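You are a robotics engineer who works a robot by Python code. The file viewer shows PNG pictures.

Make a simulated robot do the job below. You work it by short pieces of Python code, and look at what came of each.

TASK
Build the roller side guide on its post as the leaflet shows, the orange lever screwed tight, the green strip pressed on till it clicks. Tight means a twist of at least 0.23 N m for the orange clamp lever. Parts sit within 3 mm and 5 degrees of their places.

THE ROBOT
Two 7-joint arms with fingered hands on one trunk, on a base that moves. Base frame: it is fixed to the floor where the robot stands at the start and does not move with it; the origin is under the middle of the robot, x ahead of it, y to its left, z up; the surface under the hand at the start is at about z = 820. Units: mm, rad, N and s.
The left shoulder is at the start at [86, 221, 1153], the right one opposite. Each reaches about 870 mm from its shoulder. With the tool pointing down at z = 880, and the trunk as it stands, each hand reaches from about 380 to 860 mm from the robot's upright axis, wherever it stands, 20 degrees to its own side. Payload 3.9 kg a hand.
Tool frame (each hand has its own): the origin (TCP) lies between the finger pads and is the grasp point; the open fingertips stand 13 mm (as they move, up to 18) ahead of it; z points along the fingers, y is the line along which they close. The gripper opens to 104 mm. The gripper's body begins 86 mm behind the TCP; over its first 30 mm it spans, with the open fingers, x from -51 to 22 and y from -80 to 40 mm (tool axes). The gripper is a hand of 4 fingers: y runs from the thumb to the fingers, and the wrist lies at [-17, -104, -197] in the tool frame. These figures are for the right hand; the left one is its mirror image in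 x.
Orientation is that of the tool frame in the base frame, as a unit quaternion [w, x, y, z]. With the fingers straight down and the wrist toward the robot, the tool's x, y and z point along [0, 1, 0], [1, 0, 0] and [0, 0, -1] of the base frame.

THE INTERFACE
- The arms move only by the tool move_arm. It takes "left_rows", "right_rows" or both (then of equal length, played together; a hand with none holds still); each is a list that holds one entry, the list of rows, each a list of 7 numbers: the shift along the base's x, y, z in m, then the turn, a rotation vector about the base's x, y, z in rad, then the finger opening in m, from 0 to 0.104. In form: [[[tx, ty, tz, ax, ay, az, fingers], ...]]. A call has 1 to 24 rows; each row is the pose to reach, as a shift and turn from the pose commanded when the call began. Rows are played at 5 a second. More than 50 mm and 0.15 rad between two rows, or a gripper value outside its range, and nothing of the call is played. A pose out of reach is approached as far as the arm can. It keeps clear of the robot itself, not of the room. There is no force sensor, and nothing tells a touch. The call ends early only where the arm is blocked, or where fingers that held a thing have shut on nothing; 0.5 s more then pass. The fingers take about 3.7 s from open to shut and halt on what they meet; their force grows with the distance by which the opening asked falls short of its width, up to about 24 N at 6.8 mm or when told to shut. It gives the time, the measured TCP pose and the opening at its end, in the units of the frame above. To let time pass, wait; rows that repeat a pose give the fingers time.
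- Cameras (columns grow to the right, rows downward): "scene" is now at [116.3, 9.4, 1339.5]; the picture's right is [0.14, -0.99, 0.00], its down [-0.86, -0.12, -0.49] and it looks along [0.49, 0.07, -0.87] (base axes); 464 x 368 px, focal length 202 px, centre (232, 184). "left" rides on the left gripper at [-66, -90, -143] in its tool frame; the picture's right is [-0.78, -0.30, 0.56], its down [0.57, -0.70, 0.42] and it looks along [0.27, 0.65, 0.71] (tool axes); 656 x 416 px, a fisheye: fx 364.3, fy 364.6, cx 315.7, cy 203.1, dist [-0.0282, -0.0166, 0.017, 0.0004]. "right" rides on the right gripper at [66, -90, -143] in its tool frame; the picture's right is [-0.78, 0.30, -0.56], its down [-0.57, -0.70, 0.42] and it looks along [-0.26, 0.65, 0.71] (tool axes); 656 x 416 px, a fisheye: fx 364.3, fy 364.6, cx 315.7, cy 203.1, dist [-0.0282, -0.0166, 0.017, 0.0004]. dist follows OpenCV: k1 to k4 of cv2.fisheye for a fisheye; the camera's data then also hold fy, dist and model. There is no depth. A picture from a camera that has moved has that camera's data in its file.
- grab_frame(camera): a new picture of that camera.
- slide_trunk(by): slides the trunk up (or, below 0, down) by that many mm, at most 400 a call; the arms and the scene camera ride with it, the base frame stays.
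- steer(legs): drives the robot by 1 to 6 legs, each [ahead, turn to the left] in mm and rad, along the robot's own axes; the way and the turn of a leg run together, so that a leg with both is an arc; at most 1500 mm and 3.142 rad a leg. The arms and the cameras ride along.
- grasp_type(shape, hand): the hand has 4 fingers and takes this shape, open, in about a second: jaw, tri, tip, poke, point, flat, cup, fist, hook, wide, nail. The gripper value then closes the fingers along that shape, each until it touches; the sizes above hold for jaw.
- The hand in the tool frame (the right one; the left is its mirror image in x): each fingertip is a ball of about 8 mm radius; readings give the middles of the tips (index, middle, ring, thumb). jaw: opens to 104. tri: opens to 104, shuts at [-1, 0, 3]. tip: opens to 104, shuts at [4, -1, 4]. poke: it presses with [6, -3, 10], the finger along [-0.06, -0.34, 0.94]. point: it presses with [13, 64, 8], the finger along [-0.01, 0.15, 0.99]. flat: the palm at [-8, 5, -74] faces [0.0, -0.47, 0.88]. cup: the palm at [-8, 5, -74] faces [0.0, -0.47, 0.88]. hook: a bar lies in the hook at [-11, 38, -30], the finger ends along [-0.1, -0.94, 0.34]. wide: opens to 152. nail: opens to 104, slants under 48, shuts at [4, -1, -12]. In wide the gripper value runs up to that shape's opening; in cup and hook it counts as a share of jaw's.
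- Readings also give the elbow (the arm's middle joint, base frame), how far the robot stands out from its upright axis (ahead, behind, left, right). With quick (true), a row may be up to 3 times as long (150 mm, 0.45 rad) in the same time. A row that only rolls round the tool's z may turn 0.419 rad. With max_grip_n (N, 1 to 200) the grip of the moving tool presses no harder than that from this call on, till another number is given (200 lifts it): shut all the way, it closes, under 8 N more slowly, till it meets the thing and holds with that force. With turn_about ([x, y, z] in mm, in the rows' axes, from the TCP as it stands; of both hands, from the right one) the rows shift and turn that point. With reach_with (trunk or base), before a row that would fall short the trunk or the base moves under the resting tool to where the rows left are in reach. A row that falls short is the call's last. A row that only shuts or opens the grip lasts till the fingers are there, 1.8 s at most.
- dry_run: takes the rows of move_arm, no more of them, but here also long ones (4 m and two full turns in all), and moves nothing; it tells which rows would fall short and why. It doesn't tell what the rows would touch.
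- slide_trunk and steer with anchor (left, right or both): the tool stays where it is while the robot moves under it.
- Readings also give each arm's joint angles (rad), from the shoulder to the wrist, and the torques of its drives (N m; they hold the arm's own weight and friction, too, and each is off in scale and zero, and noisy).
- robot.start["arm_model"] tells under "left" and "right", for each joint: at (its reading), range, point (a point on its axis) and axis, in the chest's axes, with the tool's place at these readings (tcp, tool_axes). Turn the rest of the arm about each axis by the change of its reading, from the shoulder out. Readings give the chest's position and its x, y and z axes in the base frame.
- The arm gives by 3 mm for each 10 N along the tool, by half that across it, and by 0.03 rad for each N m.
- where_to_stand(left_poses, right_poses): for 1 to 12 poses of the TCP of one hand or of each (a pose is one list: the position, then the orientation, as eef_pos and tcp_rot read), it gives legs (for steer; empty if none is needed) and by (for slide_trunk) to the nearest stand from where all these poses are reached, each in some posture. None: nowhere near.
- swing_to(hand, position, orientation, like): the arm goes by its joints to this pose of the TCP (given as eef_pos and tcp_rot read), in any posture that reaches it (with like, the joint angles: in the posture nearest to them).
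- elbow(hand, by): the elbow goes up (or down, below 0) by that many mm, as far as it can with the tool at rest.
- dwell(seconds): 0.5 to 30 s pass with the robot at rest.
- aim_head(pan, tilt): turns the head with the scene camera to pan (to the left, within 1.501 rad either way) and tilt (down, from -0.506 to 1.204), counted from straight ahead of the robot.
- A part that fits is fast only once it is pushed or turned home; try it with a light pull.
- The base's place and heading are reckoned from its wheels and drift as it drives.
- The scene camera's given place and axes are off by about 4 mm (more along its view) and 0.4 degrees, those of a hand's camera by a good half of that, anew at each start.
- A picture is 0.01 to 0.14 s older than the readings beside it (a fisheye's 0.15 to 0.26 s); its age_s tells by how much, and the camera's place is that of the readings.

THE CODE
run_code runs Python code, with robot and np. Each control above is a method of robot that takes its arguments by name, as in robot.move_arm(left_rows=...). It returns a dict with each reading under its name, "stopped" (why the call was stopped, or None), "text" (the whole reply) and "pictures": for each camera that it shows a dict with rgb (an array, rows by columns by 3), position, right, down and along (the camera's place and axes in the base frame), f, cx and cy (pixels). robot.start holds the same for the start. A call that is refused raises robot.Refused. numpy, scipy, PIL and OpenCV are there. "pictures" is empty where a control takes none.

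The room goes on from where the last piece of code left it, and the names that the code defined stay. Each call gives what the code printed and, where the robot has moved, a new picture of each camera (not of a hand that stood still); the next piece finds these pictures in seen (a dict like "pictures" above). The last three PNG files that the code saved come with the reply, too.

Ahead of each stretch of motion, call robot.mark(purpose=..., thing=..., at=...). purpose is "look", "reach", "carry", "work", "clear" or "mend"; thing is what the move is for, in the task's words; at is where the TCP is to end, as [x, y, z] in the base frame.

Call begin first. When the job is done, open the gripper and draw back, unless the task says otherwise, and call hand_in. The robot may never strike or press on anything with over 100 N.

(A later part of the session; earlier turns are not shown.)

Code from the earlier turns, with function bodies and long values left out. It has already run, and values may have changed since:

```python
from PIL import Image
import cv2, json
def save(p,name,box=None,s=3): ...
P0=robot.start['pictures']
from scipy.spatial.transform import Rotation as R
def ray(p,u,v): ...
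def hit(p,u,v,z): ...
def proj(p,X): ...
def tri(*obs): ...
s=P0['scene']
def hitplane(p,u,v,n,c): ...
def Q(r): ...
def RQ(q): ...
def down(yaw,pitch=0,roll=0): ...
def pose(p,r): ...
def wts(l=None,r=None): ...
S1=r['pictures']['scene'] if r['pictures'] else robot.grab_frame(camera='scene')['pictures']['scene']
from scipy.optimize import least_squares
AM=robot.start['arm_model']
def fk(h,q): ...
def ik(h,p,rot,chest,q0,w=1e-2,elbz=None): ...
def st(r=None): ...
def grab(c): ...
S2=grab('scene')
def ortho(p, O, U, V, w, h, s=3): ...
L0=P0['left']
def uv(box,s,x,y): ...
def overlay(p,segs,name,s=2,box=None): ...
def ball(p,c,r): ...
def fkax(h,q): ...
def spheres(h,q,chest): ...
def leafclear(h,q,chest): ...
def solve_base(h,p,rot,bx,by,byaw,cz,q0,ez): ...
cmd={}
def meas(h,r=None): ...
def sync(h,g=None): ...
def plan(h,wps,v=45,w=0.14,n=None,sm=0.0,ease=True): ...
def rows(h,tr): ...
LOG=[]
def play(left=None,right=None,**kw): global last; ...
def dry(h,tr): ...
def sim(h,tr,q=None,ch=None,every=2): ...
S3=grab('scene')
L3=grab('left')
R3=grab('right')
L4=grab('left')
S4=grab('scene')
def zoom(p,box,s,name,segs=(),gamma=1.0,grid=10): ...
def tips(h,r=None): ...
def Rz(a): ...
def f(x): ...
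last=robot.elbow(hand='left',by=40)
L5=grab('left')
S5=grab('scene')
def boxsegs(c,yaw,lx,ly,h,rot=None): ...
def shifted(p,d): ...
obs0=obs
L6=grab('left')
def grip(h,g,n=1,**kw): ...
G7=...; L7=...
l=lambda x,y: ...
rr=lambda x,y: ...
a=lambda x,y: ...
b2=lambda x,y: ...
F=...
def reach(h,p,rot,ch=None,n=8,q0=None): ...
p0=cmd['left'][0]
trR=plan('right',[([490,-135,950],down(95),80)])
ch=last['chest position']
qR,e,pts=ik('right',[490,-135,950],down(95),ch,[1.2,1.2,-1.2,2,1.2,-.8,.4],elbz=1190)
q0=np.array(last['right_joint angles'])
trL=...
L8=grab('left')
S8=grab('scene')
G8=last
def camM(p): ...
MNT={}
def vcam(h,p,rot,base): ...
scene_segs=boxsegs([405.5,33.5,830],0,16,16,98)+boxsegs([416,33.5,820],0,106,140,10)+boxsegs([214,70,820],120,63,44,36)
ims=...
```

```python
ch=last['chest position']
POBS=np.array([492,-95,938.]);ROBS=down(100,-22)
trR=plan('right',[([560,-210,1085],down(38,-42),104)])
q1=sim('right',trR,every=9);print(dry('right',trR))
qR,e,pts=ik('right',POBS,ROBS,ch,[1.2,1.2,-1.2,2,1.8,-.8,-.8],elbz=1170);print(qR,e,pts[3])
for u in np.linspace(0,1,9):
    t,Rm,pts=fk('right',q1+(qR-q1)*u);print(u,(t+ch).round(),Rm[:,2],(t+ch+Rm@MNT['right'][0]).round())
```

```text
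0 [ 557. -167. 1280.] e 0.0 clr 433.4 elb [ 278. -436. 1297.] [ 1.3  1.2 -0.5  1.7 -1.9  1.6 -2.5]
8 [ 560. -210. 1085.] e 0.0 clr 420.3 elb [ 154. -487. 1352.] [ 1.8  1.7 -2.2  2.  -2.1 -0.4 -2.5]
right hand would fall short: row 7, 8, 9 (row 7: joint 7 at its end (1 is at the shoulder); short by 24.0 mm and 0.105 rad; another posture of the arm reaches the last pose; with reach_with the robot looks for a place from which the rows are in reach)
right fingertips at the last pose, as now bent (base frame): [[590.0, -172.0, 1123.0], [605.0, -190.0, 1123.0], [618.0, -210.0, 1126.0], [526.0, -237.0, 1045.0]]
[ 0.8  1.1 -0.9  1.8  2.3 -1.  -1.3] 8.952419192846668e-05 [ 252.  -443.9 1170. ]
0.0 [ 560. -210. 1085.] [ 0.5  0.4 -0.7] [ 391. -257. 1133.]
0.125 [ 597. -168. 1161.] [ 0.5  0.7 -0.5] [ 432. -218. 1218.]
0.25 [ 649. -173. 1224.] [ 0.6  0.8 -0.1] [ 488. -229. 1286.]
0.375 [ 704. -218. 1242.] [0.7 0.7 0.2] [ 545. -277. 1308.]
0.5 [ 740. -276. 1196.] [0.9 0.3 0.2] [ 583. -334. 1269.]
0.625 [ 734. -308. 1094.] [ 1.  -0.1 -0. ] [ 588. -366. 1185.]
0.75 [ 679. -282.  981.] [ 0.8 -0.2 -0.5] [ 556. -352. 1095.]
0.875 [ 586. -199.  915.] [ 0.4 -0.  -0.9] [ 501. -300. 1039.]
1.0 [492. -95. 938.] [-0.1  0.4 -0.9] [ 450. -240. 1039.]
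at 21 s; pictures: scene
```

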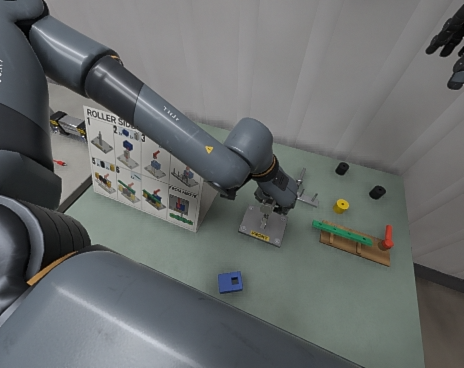

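```python
q0=np.array(last['right_joint angles'])
qR,e,pts=ik('right',POBS,ROBS,ch,[1.2,1.2,-1.2,2,1.8,-.8,-.8],elbz=1220);print(qR)
def jpath(qs,n=8): return [a+(b-a)*u for a,b in zip(qs,qs[1:]) for u in np.linspace(0,1,n+1)[:-1]]+[qs[-1]]
def fm(x):
    J=jpath([q0,x[:7],x[7:],qR],6);T=[fk('right',q) for q in J];P=np.array([t[0] for t in T])+ch
    return np.r_[np.diff(P,axis=0).ravel(),60*np.diff([t[1][:,2] for t in T],axis=0).ravel(),np.diff([t[2][3] for t in T],axis=0).ravel(),10*np.diff(J,axis=0).ravel(),np.maximum(P[:13,1]+170,0),np.maximum(P[:,0]-640,0)]
lo,hi=np.array(AM['right']['range']).T
o=least_squares(fm,np.r_[[1,1.3,-1,2,-1.6,.2,-2.3],[1,1.3,-1,2,1.3,-.2,-1.3]],bounds=(np.r_[lo,lo]+.15,np.r_[hi,hi]-.15));print(o.x)
for q in jpath([q0,o.x[:7],o.x[7:],qR],4):
    t,Rm,pts=fk('right',q);print((t+ch).round(),Rm[:,2],(t+ch+Rm@MNT['right'][0]).round(),(pts[3]+ch).round())
QA,QB=o.x[:7],o.x[7:]
def qpose(h,q): t,Rm,_=fk(h,q);return t+np.array(last['chest position']),R.from_matrix(Rm)
print(dry('right',plan('right',[qpose('right',QA)])))
```

```text
[ 1.   1.2 -1.2  1.7  2.5 -0.9 -1.5]
[ 0.9  1.7 -1.1  1.9 -1.8  0.1 -0.8  1.   1.5 -1.4  2.2  2.   0.4  0.2]
[ 557. -163. 1296.] [-0.  0. -1.] [ 469.  -96. 1440.] [ 292. -421. 1309.]
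[ 609. -154. 1249.] [ 0.2  0.3 -0.9] [ 515. -117. 1401.] [ 263. -448. 1297.]
[ 636. -156. 1209.] [ 0.3  0.6 -0.7] [ 537. -161. 1361.] [ 231. -470. 1291.]
[ 637. -169. 1176.] [ 0.4  0.8 -0.4] [ 535. -224. 1315.] [ 196. -487. 1292.]
[ 616. -197. 1152.] [ 0.5  0.9 -0. ] [ 511. -300. 1259.] [ 160. -498. 1299.]
[ 610. -173. 1152.] [0.8 0.6 0.2] [ 528. -329. 1200.] [ 167. -497. 1291.]
[ 606. -165. 1127.] [ 0.9  0.3 -0.2] [ 492. -306. 1117.] [ 174. -496. 1284.]
[ 596. -162. 1086.] [ 0.6  0.4 -0.6] [ 439. -253. 1094.] [ 181. -494. 1277.]
[ 577. -167. 1025.] [ 0.3  0.8 -0.5] [ 427. -230. 1107.] [ 188. -492. 1270.]
[ 570. -148.  970.] [ 0.2  0.6 -0.8] [ 435. -213. 1074.] [ 210. -483. 1256.]
[ 549. -130.  938.] [ 0.   0.4 -0.9] [ 434. -213. 1053.] [ 232. -472. 1243.]
[ 521. -113.  928.] [-0.   0.3 -0.9] [ 436. -225. 1043.] [ 253. -458. 1231.]
[492. -95. 938.] [-0.1  0.4 -0.9] [ 450. -240. 1039.] [ 272. -441. 1220.]
every row is in reach
right fingertips at the last pose, as now bent (base frame): [[666.0, -224.0, 1130.0], [656.0, -218.0, 1110.0], [642.0, -215.0, 1090.0], [575.0, -170.0, 1186.0]]
at 21 s; pictures: scene
```

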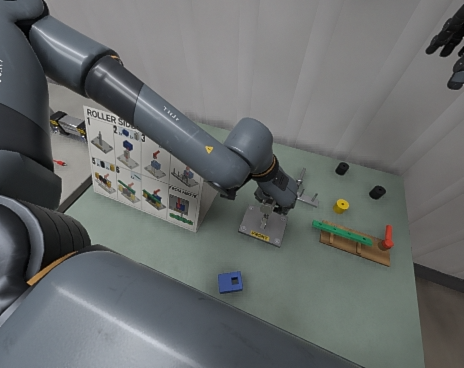

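```python
def fm1(x):
    J=jpath([q0,x,qR],8);T=[fk('right',q) for q in J];P=np.array([t[0] for t in T])+ch
    return np.r_[np.diff(P,axis=0).ravel(),60*np.diff([t[1][:,2] for t in T],axis=0).ravel(),np.diff([t[2][3] for t in T],axis=0).ravel(),10*np.diff(J,axis=0).ravel(),np.maximum(P[:13,1]+150,0),np.maximum(P[:,0]-640,0)]
for x0 in (QA,QB):
  o=least_squares(fm1,x0,bounds=(lo+.15,hi-.15));print(o.x,o.cost)
  for q in jpath([q0,o.x,qR],5):
    t,Rm,pts=fk('right',q);print((t+ch).round(),Rm[:,2],(t+ch+Rm@MNT['right'][0]).round(),(pts[3]+ch).round())
QM=o.x
```

```text
[ 0.4  1.7 -0.9  2.  -0.2  0.2  2.9] 29621.479974476133
[ 557. -163. 1296.] [-0.  0. -1.] [ 469.  -96. 1440.] [ 292. -421. 1309.]
[ 560. -108. 1253.] [ 0.   0.8 -0.7] [ 541. -146. 1430.] [ 266. -448. 1281.]
[ 574. -109. 1220.] [ 0.5  0.8 -0.2] [ 569. -255. 1328.] [ 233. -471. 1262.]
[ 569. -142. 1159.] [ 0.8  0.4 -0.5] [ 485. -299. 1199.] [ 198. -488. 1253.]
[ 543. -165. 1106.] [ 0.3  0.4 -0.9] [ 410. -259. 1186.] [ 163. -501. 1253.]
[ 555. -209. 1073.] [ 0.1  0.9 -0.5] [ 467. -290. 1210.] [ 131. -508. 1263.]
[ 624. -248. 1066.] [ 0.3  0.7 -0.7] [ 496. -291. 1189.] [ 155. -503. 1244.]
[ 647. -274. 1007.] [ 0.2  0.5 -0.9] [ 518. -282. 1135.] [ 182. -494. 1230.]
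[ 618. -253.  940.] [ 0.   0.2 -1. ] [ 504. -266. 1081.] [ 211. -481. 1221.]
[ 557. -187.  910.] [-0.1  0.2 -1. ] [ 468. -254. 1054.] [ 242. -463. 1217.]
[492. -95. 938.] [-0.1  0.4 -0.9] [ 450. -240. 1039.] [ 272. -441. 1220.]
[ 0.4  1.6 -0.9  2.  -0.2  0.2  2.9] 29621.480069100067
[ 557. -163. 1296.] [-0.  0. -1.] [ 469.  -96. 1440.] [ 292. -421. 1309.]
[ 560. -108. 1253.] [ 0.   0.8 -0.7] [ 541. -146. 1430.] [ 266. -448. 1281.]
[ 574. -109. 1220.] [ 0.5  0.8 -0.2] [ 569. -255. 1328.] [ 233. -471. 1262.]
[ 569. -142. 1159.] [ 0.8  0.4 -0.5] [ 485. -299. 1199.] [ 198. -488. 1253.]
[ 543. -165. 1106.] [ 0.3  0.4 -0.9] [ 410. -259. 1186.] [ 163. -501. 1253.]
[ 555. -209. 1073.] [ 0.1  0.9 -0.5] [ 467. -290. 1210.] [ 131. -508. 1263.]
[ 624. -248. 1066.] [ 0.3  0.7 -0.7] [ 496. -291. 1189.] [ 155. -503. 1244.]
[ 647. -274. 1007.] [ 0.2  0.5 -0.9] [ 518. -282. 1135.] [ 182. -494. 1230.]
[ 618. -253.  940.] [ 0.   0.2 -1. ] [ 504. -266. 1081.] [ 211. -481. 1221.]
[ 557. -187.  910.] [-0.1  0.2 -1. ] [ 468. -254. 1054.] [ 242. -463. 1217.]
[492. -95. 938.] [-0.1  0.4 -0.9] [ 450. -240. 1039.] [ 272. -441. 1220.]
at 21 s; pictures: none, as the robot has not moved
```

```python
def swing(h,p,rot,like):
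    global last
    last=robot.swing_to(hand=h,position=[float(x) for x in p],orientation=Q(rot),like=[float(x) for x in like]);LOG.append(last)
    cmd[h]=[np.array(p,float),rot,cmd[h][2]]
    pm,rm=meas(h);print(h,pm,'err',pm-p,np.degrees((rm*rot.inv()).as_rotvec()),last[h+'_joint angles'],last['stopped'],last['time_s'])
robot.mark(purpose='look',thing='sleeve over the post',at=POBS.tolist())
for q,(p,rot) in ((QA,qpose('right',QA)),(QB,qpose('right',QB)),(qR,(POBS,ROBS))):
    swing('right',p,rot,q)
    if last['stopped'] or np.abs(np.array(last['right_joint angles'])-q).max()>0.9: break
R9=grab('right');L9=grab('left');S9=grab('scene');G9=last
save(R9,'a.png',None,2)
```

```text
right [ 615.2 -196.8 1151.2] err [-0.4  0.5 -0.5] [ 0.  -0.3  0.1] [0.885, 1.67, -1.033, 1.946, -1.808, 0.127, -0.761] None 23.7
right [ 577.2 -167.5 1024.5] err [ 0.5 -0.3 -0.8] [0.1 0.4 0.1] [0.927, 1.545, -1.386, 2.173, 2.059, 0.414, 0.162] None 28.7
right [492.4 -94.1 938.8] err [0.4 0.9 0.8] [-0.1  0.1  0.2] [0.974, 1.154, -1.155, 1.742, 2.443, -0.949, -1.428] None 31.0
at 31 s; pictures: scene, right, a.png
```

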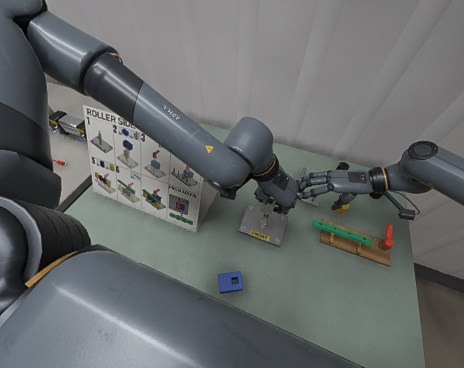

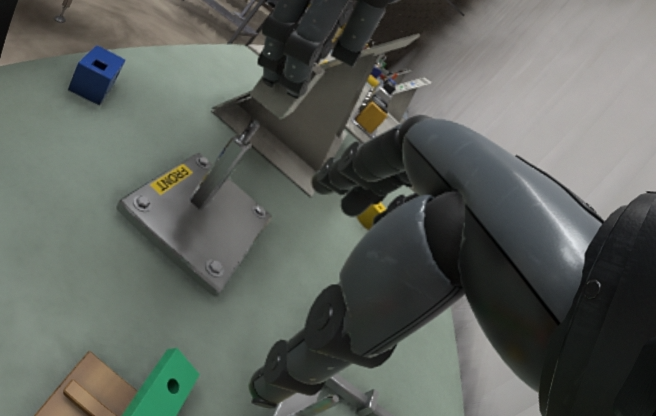

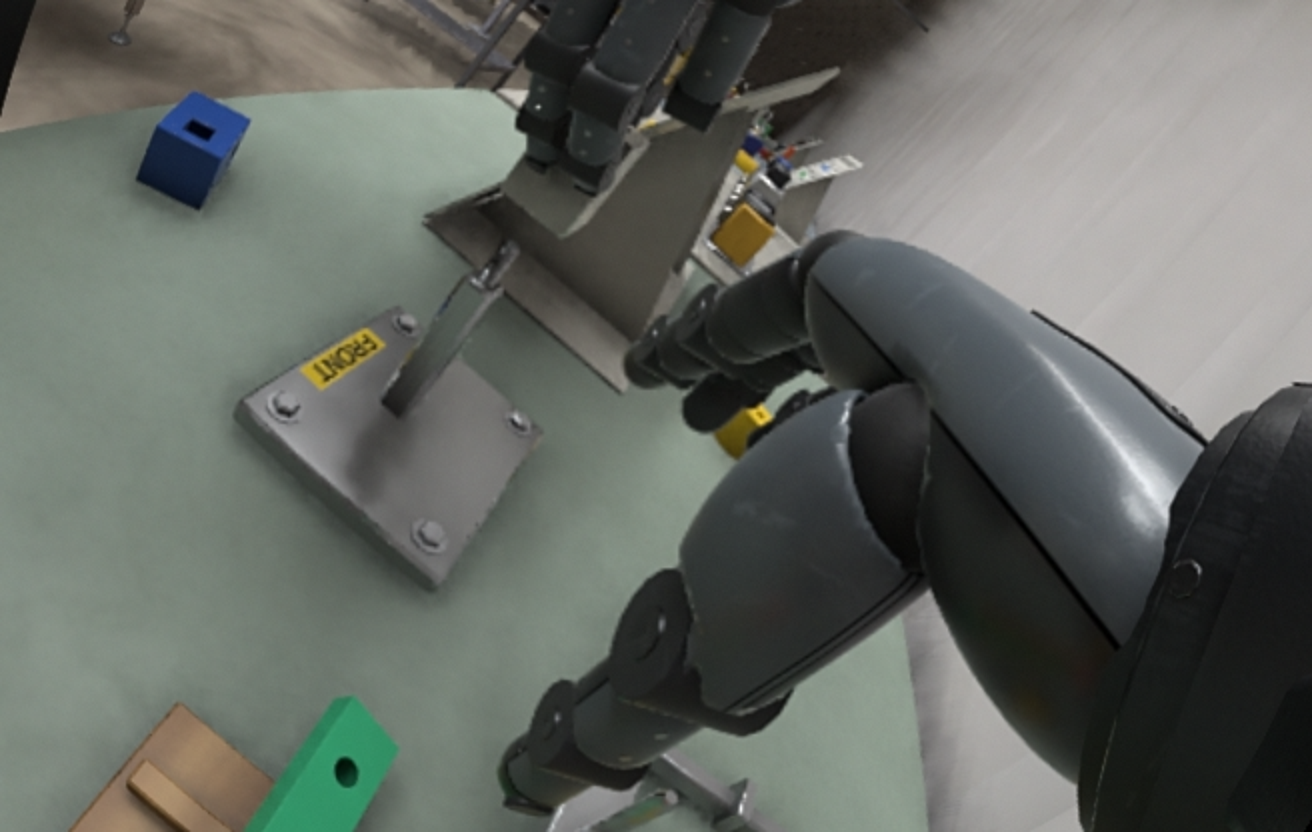

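```python
zoom(R9,(180,55,335,215),7,'a.png',gamma=.7)
zoom(L9,(270,215,450,330),7,'b.png',gamma=.7)
Image.fromarray(np.hstack([zoom(R9,(110,110,280,320),4,None,gamma=.8),zoom(L9,(350,170,520,380),4,None,gamma=.8)])).save('c.png')
```

```text
at 31 s; pictures: a.png, b.png, c.png
```

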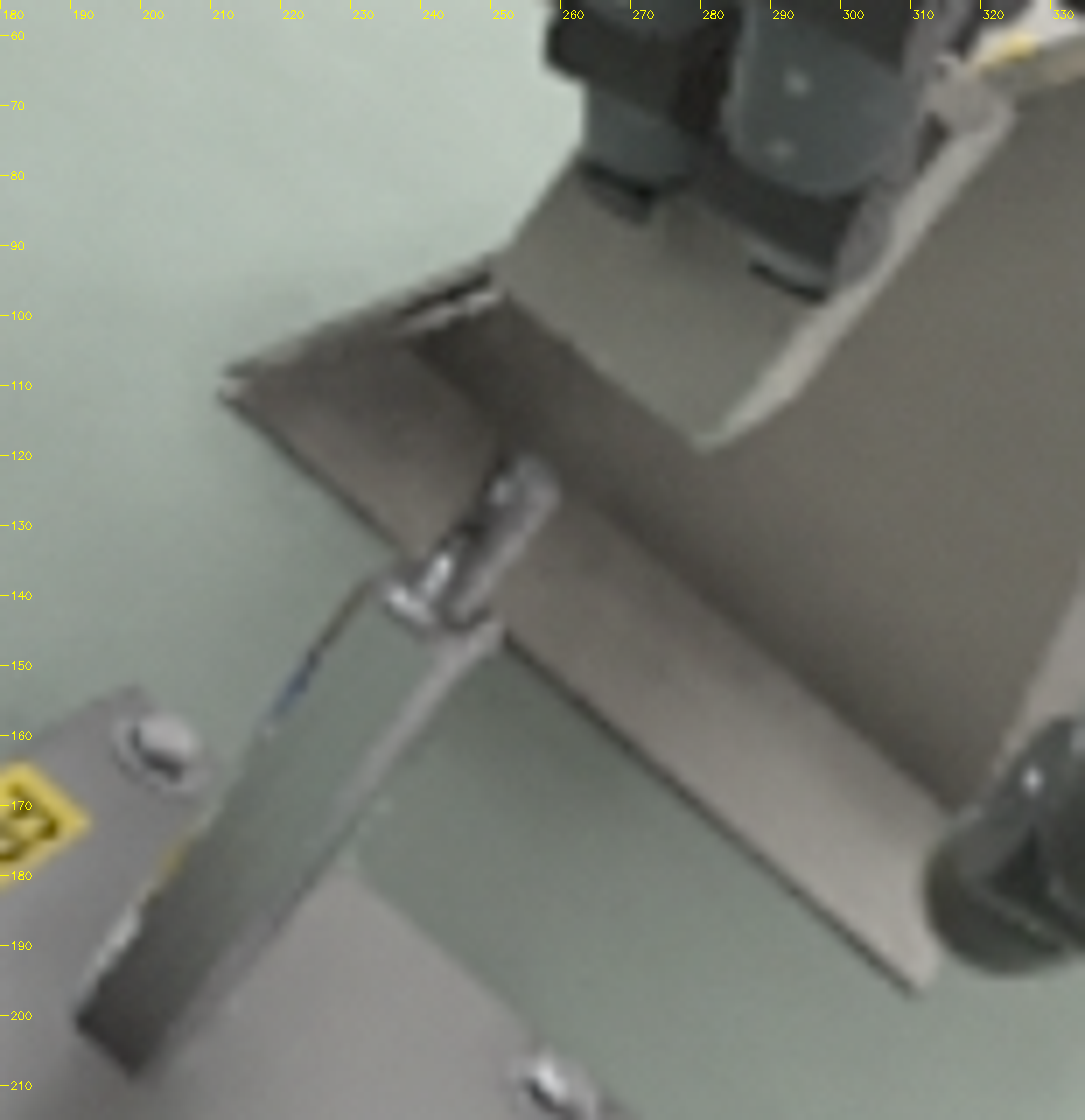

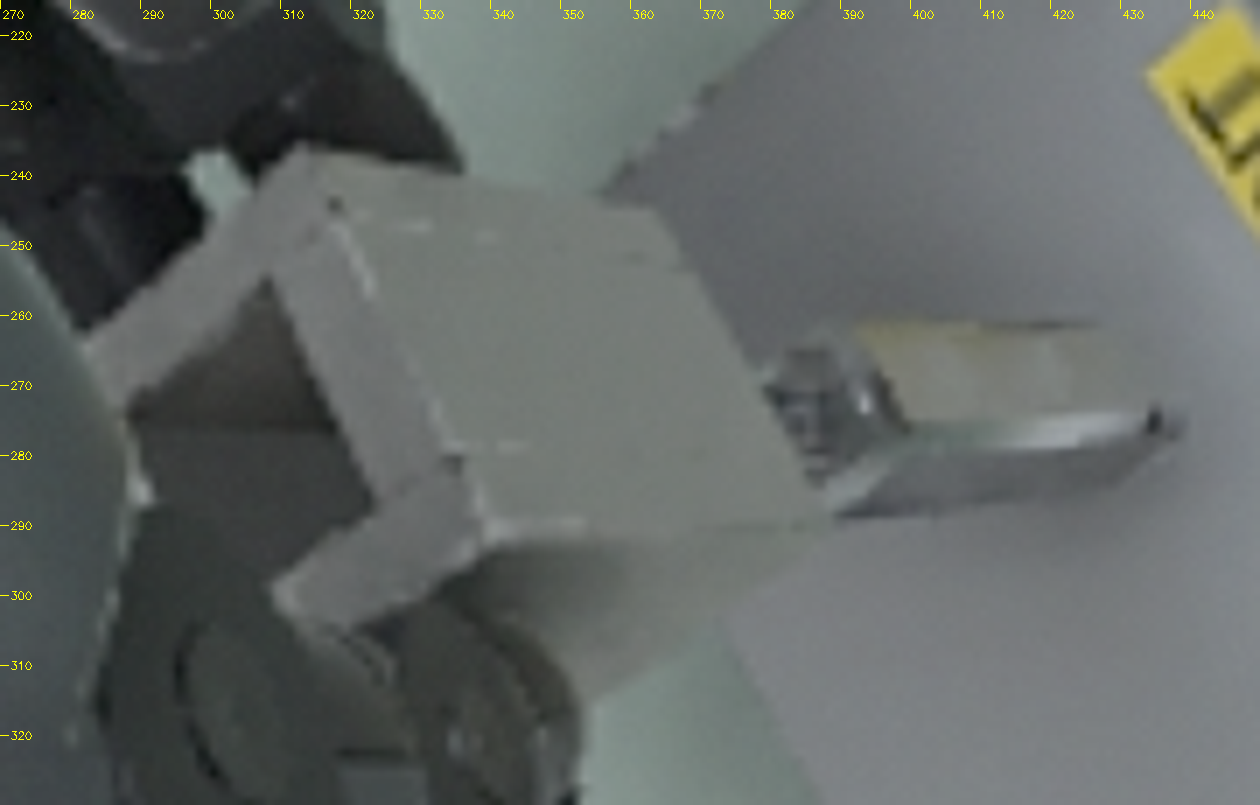

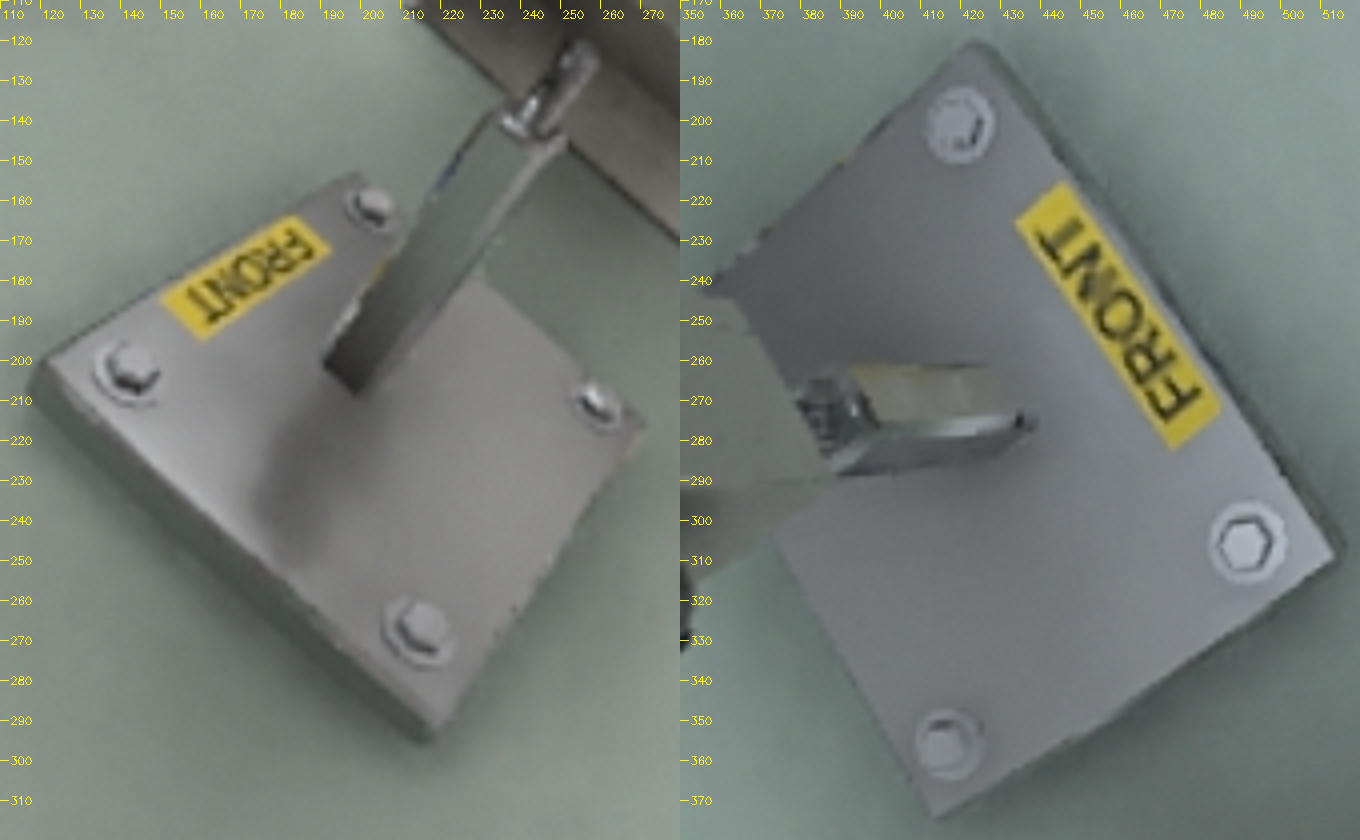

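```python
def which(p):
    return p['cam']
for p in (s,S1,S2,S3,S4,S5,S8,S9): p['cam']='scene'
for p in (L0,L3,L4,L5,L6,L7,L8,L9): p['cam']='left'
RR0=P0['right']
for p in (RR0,R3,R9): p['cam']='right'
def grab(c):
    p=robot.grab_frame(camera=c)['pictures'][c];p['cam']=c;return p
VAR={};PRI={};OBS=[]
def var(n,x,sig=None):
    VAR[n]=np.array(x,float).ravel().copy();PRI[n]=(VAR[n].copy(),np.broadcast_to(np.array(sig if sig is not None else 100.,float),VAR[n].shape))
var('scene',np.zeros(6),[3,3,5,.3,.3,.3]);var('left',np.zeros(6),[1.6,1.6,2.5,.18,.18,.18]);var('right',np.zeros(6),[1.6,1.6,2.5,.18,.18,.18])
def cal(p,V=None):
    V=V or VAR;d=V[p['cam']];M=camM(p);M2=M@R.from_rotvec(np.radians(d[3:])).as_matrix()
    q=dict(p);q.update(position=p['position']+M@d[:3]+V.get('pic%d'%id(p),0),right=M2[:,0],down=M2[:,1],along=M2[:,2]);return q
def ob(o,fn,sig=.6):
    if 'pic%d'%id(o[0]) not in VAR: var('pic%d'%id(o[0]),np.zeros(3),.4)
    if isinstance(fn,str): fn=(lambda n:lambda V:V[n])(fn)
    OBS.append((o[0],fn,np.array(o[1:],float),sig))
def point(n,os,sig=.6):
    if n not in VAR: var(n,tri(*os)[0])
    for o in os: ob(o,n,sig)
def BA(free=None,obs=None):
    obs=obs or OBS;names=free or list(VAR);idx=np.cumsum([0]+[len(VAR[n]) for n in names])
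    def un(x): V=dict(VAR);V.update({n:x[a:b] for n,a,b in zip(names,idx,idx[1:])});return V
    grp={}
    for o in obs: grp.setdefault(id(o[0]),[]).append(o)
    def f(x):
        V=un(x);E=[]
        for g in grp.values(): E.append(((proj(cal(g[0][0],V),[o[1](V) for o in g])-[o[2] for o in g])/np.array([o[3] for o in g])[:,None]).ravel())
        return np.concatenate(E+[(V[n]-PRI[n][0])/PRI[n][1] for n in names])
    o=least_squares(f,np.concatenate([VAR[n] for n in names]),loss='soft_l1',f_scale=2,max_nfev=25);VAR.update(un(o.x.copy()))
    sd=np.sqrt(np.diag(np.linalg.inv(o.jac.T@o.jac)));k=0
    print('rms',[ (g[0][0]['cam'][0],round(float(np.sqrt(np.mean(o.fun[k:(k:=k+2*len(g))]**2))),1)) for g in grp.values()])
    return {n:sd[a:b] for n,a,b in zip(names,idx,idx[1:])}
def rotm(v): return cv2.Rodrigues(np.radians(np.array(v,float)))[0]
def rz(a): c,s_=np.cos(np.radians(a)),np.sin(np.radians(a));return np.array([[c,-s_,0],[s_,c,0],[0,0,1]])
var('table',[820],3)
var('plate',[416,33.5,830,0,105,140]);var('label',[-51,-35,30]);var('post',[405.5,33.5,16,928],[9,9,.5,9])
PL=lambda sx,sy:(lambda V:V['plate'][:3]+rz(V['plate'][3])@[sx*V['plate'][4]/2,sy*V['plate'][5]/2,0])
LBf=lambda i,sy:(lambda V:V['plate'][:3]+rz(V['plate'][3])@[V['label'][i],sy*V['label'][2],0.2])
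r9=lambda x,y:(R9,*uv((110,110),4,x,y));l9=lambda x,y:(L9,*uv((350,170),4,x-680,y));r9z=lambda x,y:(R9,*uv((180,55),7,x,y));l9z=lambda x,y:(L9,*uv((270,215),7,x,y))
for k,c,ex in (('cBR',(1,-1),[r9(441,728)]),('cBL',(1,1),[r9(648,424),l9(938,818)]),('cFL',(-1,1),[r9(358,168),l9(1335,555)]),('cFR',(-1,-1),[r9(46,360),l9(975,38)])):
    for o in F[k]+ex: ob(o,PL(*c))
for o,c in [(r9(160,299),(0,-1)),(r9(203,341),(1,-1)),(r9(333,249),(1,1)),(r9(295,215),(0,1)),(l9(1063,180),(0,-1)),(l9(1014,221),(1,-1)),(l9(1173,451),(1,1)),(l9(1223,411),(0,1)),(l(398,664),(1,1)),(l(422,713),(0,1)),(l(609,487),(1,-1)),(rr(766,634),(1,-1)),(rr(746,681),(0,-1))]: ob(o,LBf(*c),.5)
for o in F['stud']+[r9z(533,477)]: ob(o,lambda V:np.r_[V['post'][:2],V['post'][3]])
PO=lambda sx,sy:(lambda V:np.r_[V['post'][:2],V['plate'][2]]+rz(V['plate'][3])@[sx*V['post'][2]/2,sy*V['post'][2]/2,0])
ob(r9z(103,1051),PO(0,-1),.5)
var('sl0',[629,524.5,61]);var('sld',[30.5,45,16.8])
SF=lambda c,k=0:(lambda V:np.r_[V['sl0'][:2],V['table']]+rz(V['sl0'][2]-90)@[c[0]*V['sld'][k]/2,c[1]*V['sld'][k]/2,c[2]*V['sld'][1]])
for p,c,u in obs0: ob((p,*u),SF(c))
l6=lambda x,y:(L6,*uv((250,200),4,x,y))
for o,c in [(l6(261,139),(1,1,1)),(l6(381,358),(1,-1,1)),(l6(460,165),(1,1,0)),(l6(567,343),(1,-1,0))]: ob(o,SF(c))
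for o,c in [(l6(258,225),(1,1,1)),(l6(319,342),(1,-1,1)),(l6(170,299),(-1,1,1)),((L4,393.5,269.5),(-1,1,1)),((L4,411.3,259),(1,1,1)),((L4,421.5,278.5),(1,-1,1)),((L4,403.3,289.5),(-1,-1,1))]: ob(o,SF(c,2))
point('yel1',[(s,168.6,119.6),(L0,407,330.5)]);point('yel2',[(s,317.3,142.2),(RR0,193,344)]);point('blk1',[(s,311.8,103.6),(RR0,239.5,240.5),(L0,597,67.5)]);point('blk2',[(s,351.2,121.2),(RR0,289.5,318.5)])
# held sleeve: bottom centre + rotvec
var('sh',[405,33,946,0,0,0])
SH=lambda n,c,k=0:(lambda V:V[n][:3]+rotm(V[n][3:])@[c[0]*V['sld'][k]/2,c[1]*V['sld'][k]/2,c[2]*V['sld'][1]])
for o,c,sg in [(r9z(702,448),(1,-1,0),.6),(r9z(492,278),(-1,-1,0),.8),(r9z(795,397),(1,1,0),1.2),(r9z(1016,112),(1,1,1),.8),(l9z(303,141),(-1,-1,1),.6),(l9z(655,208),(-1,-1,0),.6),(l9z(835,520),(-1,1,0),.6),(l9z(488,542),(-1,1,1),.6)]: ob(o,SH('sh',c),sg)
for o,c in [(l9z(271,272),(-1,-1,1)),(l9z(377,506),(-1,1,1))]: ob(o,SH('sh',c,2))
sd=BA()
np.set_printoptions(precision=2,suppress=True,linewidth=170)
for n in VAR:
    if not n.startswith('pic'): print(n,VAR[n],sd[n])
def postsegs(): 
    P=VAR['post'];return boxsegs([P[0],P[1],VAR['plate'][2]],VAR['plate'][3],P[2],P[2],78)+[np.array([[P[0],P[1],P[3]]])]
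sg=boxsegs(VAR['sh'][:3],0,VAR['sld'][0],VAR['sld'][0],VAR['sld'][1],R.from_rotvec(np.radians(VAR['sh'][3:])))+postsegs()
zoom(cal(R9),(180,55,335,215),6,'a.png',sg,gamma=.7);zoom(cal(L9),(270,215,450,330),6,'b.png',sg,gamma=.7)
```

```text
rms [('l', 0.6), ('r', 0.6), ('s', 0.5), ('s', 0.5), ('r', 1.0), ('l', 1.1), ('l', 0.9), ('l', 0.8), ('l', 1.0), ('l', 1.2), ('r', 0.4)]
scene [ 2.73  0.36  2.26 -0.17  0.07 -0.11] [2.09 2.09 2.47 0.2  0.2  0.19]
left [-0.51 -2.03 -1.84 -0.21  0.07 -0.18] [0.94 0.95 1.16 0.11 0.08 0.11]
right [-0.91  0.18  0.58 -0.2   0.09 -0.18] [1.09 1.17 1.35 0.14 0.13 0.1 ]
table [817.6] [1.36]
plate [415.58  30.03 832.4    0.26 107.18 137.68] [0.5  0.46 1.11 0.16 0.49 0.59]
label [-50.72 -37.23  30.12] [0.35 0.33 0.2 ]
post [405.14  30.37  16.   929.13] [0.59 0.67 0.49 1.23]
sl0 [629.61 525.13  61.18] [0.73 0.77 0.31]
sld [31.31 44.69 17.57] [0.2  0.43 0.25]
yel1 [598.73 289.3  855.72] [2.02 1.68 5.1 ]
yel2 [ 570.15 -194.39  857.1 ] [1.62 1.33 4.19]
blk1 [ 749.21 -185.6   856.06] [2.33 1.58 3.32]
blk2 [ 680.2  -311.53  855.92] [2.98 2.75 5.39]
sh [404.94  34.18 949.63   1.86  -1.54  -1.65] [0.64 0.71 1.16 0.5  0.48 0.63]
at 31 s; pictures: a.png, b.png
```

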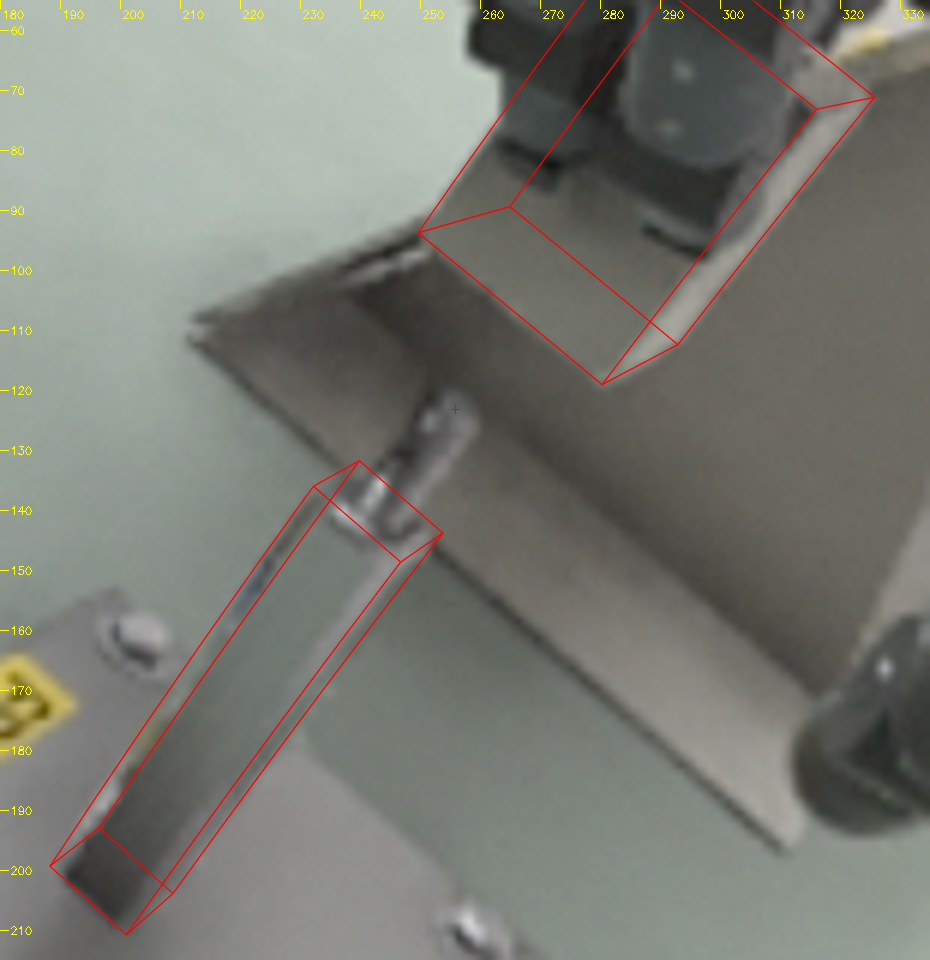

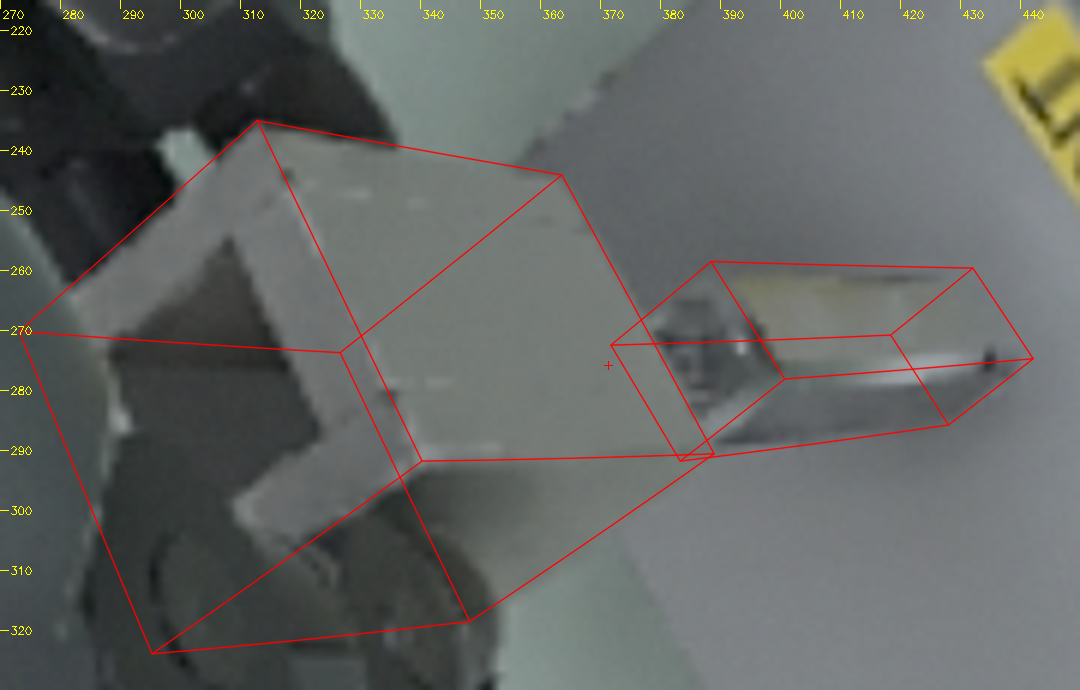

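```python
HELD={}
def hold(h,p,rot):
    HELD[h]=(cmd[h][1].inv().apply(np.array(p)-cmd[h][0]),cmd[h][1].inv()*rot)
def tcp_for(h,p,rot):
    r_=rot*HELD[h][1].inv();return (np.array(p,float)-r_.apply(HELD[h][0]),r_)
def RV(v): return R.from_rotvec(np.radians(v))
hold('left',VAR['sh'][:3],RV(VAR['sh'][3:]))
PX,PY=VAR['post'][:2]
tr=plan('left',[tcp_for('left',[PX,PY,936],Rz(.2)),tcp_for('left',[PX,PY,895],Rz(.2))],v=11)
play(left=tr)
R10=grab('right');L10=grab('left')
sg=boxsegs([PX,PY,895],.2,31,31,44.7)+postsegs()
Image.fromarray(np.hstack([zoom(cal(R10),(170,60,320,220),4,None,sg,gamma=.7),zoom(cal(L10),(270,190,450,350),4,None,sg,gamma=.7)])).save('a.png')
```

```text
left at [406.8  29.7 927.4] err [ 0.68 -0.59 -0.98] [ 0.27  0.14 -0.27] gap 26.8 chest 1245.2 t 32.7
at 33 s; pictures: scene, left, a.png
```

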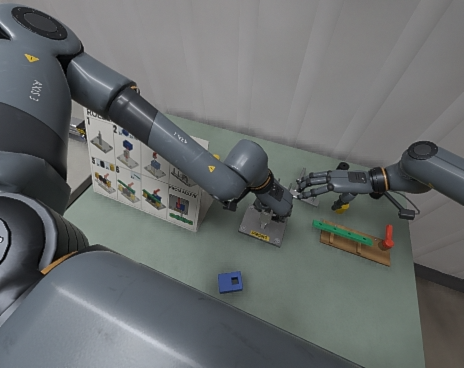

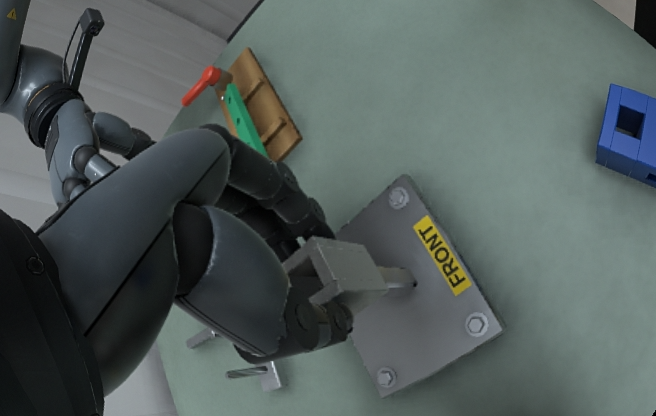

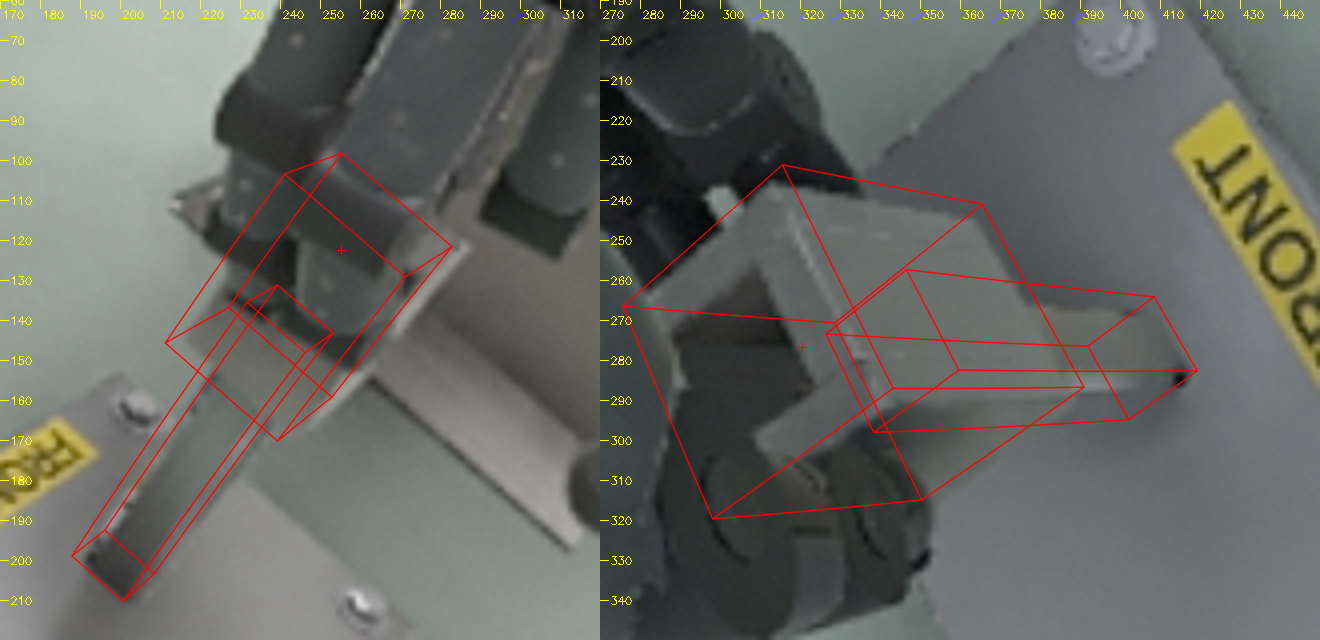

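```python
def act(h,p=None):
    p=p or grab(h);r_=R.from_matrix(camM(p))*MNT[h][1].inv();return p['position']-r_.apply(MNT[h][0]),r_
MNT['left']=(np.array([-66.4,-90,-143]),MNT['left'][1]);MNT['right']=(np.array([66.4,-89.6,-143.3]),MNT['right'][1])
def hold(h,p,rot,pic=None):
    a,r_=act(h,pic);HELD[h]=(r_.inv().apply(np.array(p)-a),r_.inv()*rot)
def part(h,pic=None):
    a,r_=act(h,pic);return a+r_.apply(HELD[h][0]),r_*HELD[h][1]
def show(pr): return pr[0],np.degrees(pr[1].as_rotvec())
hold('left',VAR['sh'][:3],RV(VAR['sh'][3:]),L9);print(show(part('left',L10)),act('left',L10)[0]-cmd['left'][0])
e=np.array([-.6,0,0])
play(left=plan('left',[tcp_for('left',e+[PX,PY,888],Rz(.2)),tcp_for('left',e+[PX,PY,834],Rz(.2))],v=13))
R11=grab('right');L11=grab('left');pp=part('left',L11);print(show(pp));st()
sg=boxsegs(pp[0],.2,31,31,44.7,pp[1])+postsegs()
Image.fromarray(np.hstack([zoom(cal(R11),(150,80,300,240),4,None,sg,gamma=.7),zoom(cal(L11),(270,190,450,350),4,None,sg,gamma=.7)])).save('a.png')
```

```text
(array([407.14,  31.45, 895.59]), array([0.12, 0.31, 0.06])) [ 0.32 -0.54  0.1 ]
left at [405.3  29.4 865.3] err [ 1.63  0.65 -1.59] [ 0.14  0.22 -0.22] gap 26.6 chest 1245.3 t 34.5
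(array([405.64,  30.24, 832.74]), array([0.21, 0.16, 0.  ]))
t 34.5 stopped None chest [0.3, 0.8, 1245.3] base [0.6, -1.6, -0.004]
left [405.3, 29.4, 865.3] [-0.083, 0.992, 0.003, 0.097] gap 26.6 tri elb [324.6, 391.1, 1261.5] 
   q [1.401, 1.005, -1.979, 2.253, 0.682, -0.531, 0.342] tq [8.5, 5.31, 8.72, 2.23, -1.32, 0.59, -0.18] 
   tips [[-8.5, 20.8, 3.8], [10.6, 19.9, 4.0], [30.4, -3.6, -65.0], [-0.1, -22.7, 2.5]]
right [492.8, -94.1, 938.4] [-0.019, -0.086, 0.978, 0.189] gap 104.1 jaw elb [267.9, -441.8, 1209.2] 
   q [0.972, 1.152, -1.155, 1.74, 2.442, -0.948, -1.426] tq [16.01, 6.72, 8.69, 1.5, 0.46, 0.0, 0.01] 
   tips [[12.0, 58.8, 3.2], [-10.2, 60.1, 4.3], [-35.6, 59.9, 0.5], [0.0, -59.6, 1.0]]
at 35 s; pictures: scene, left, a.png
```

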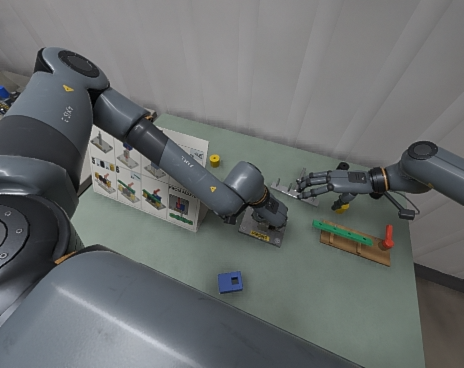

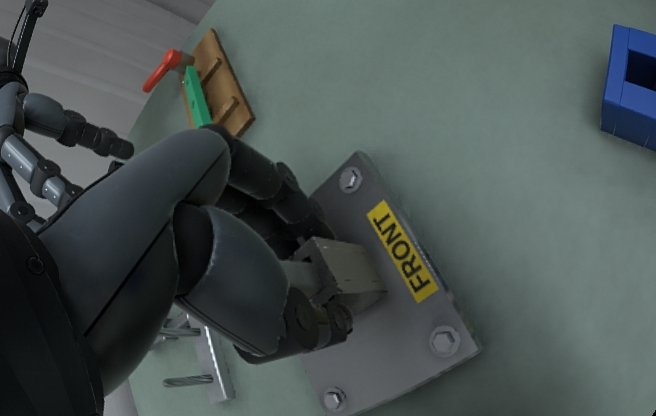

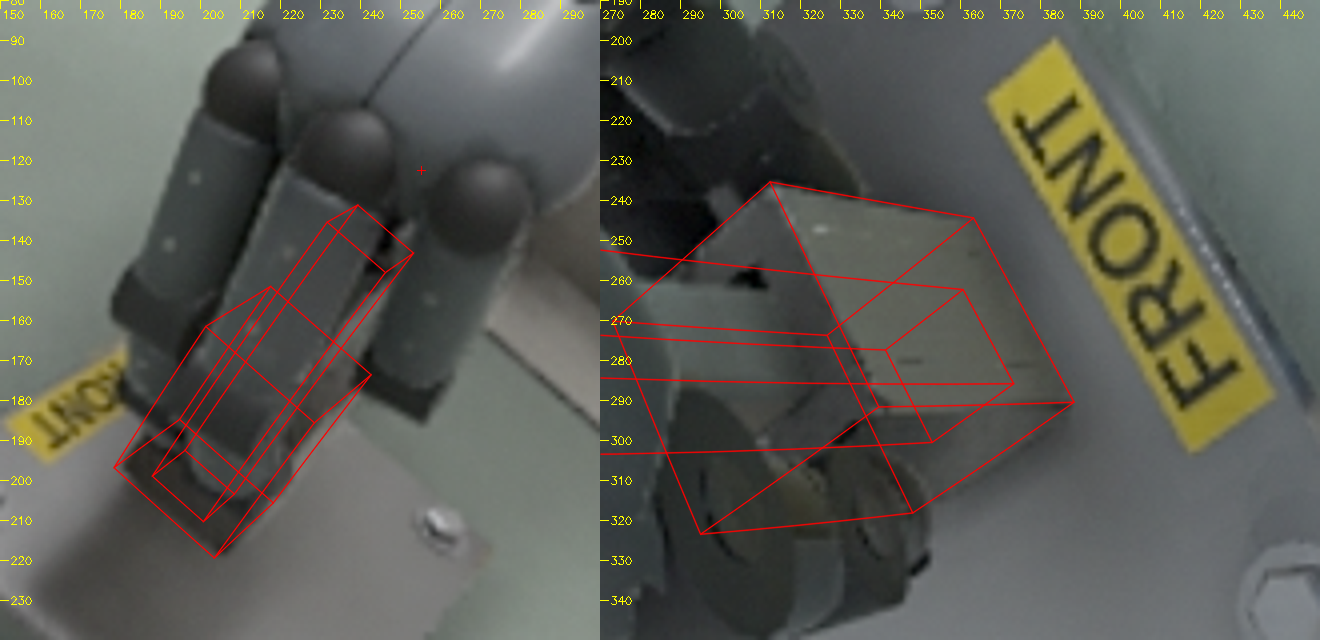

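```python
Image.fromarray(np.hstack([zoom(R11,(60,35,135,115),9,None,gamma=.6),zoom(L9,(576,90,656,210),6,None,gamma=.6)])).save('a.png')
zoom(L10,(576,75,656,200),7,'b.png',gamma=.6)
zoom(L11,(340,140,500,400),4,'c.png',gamma=.7)
```

```text
at 35 s; pictures: a.png, b.png, c.png
```

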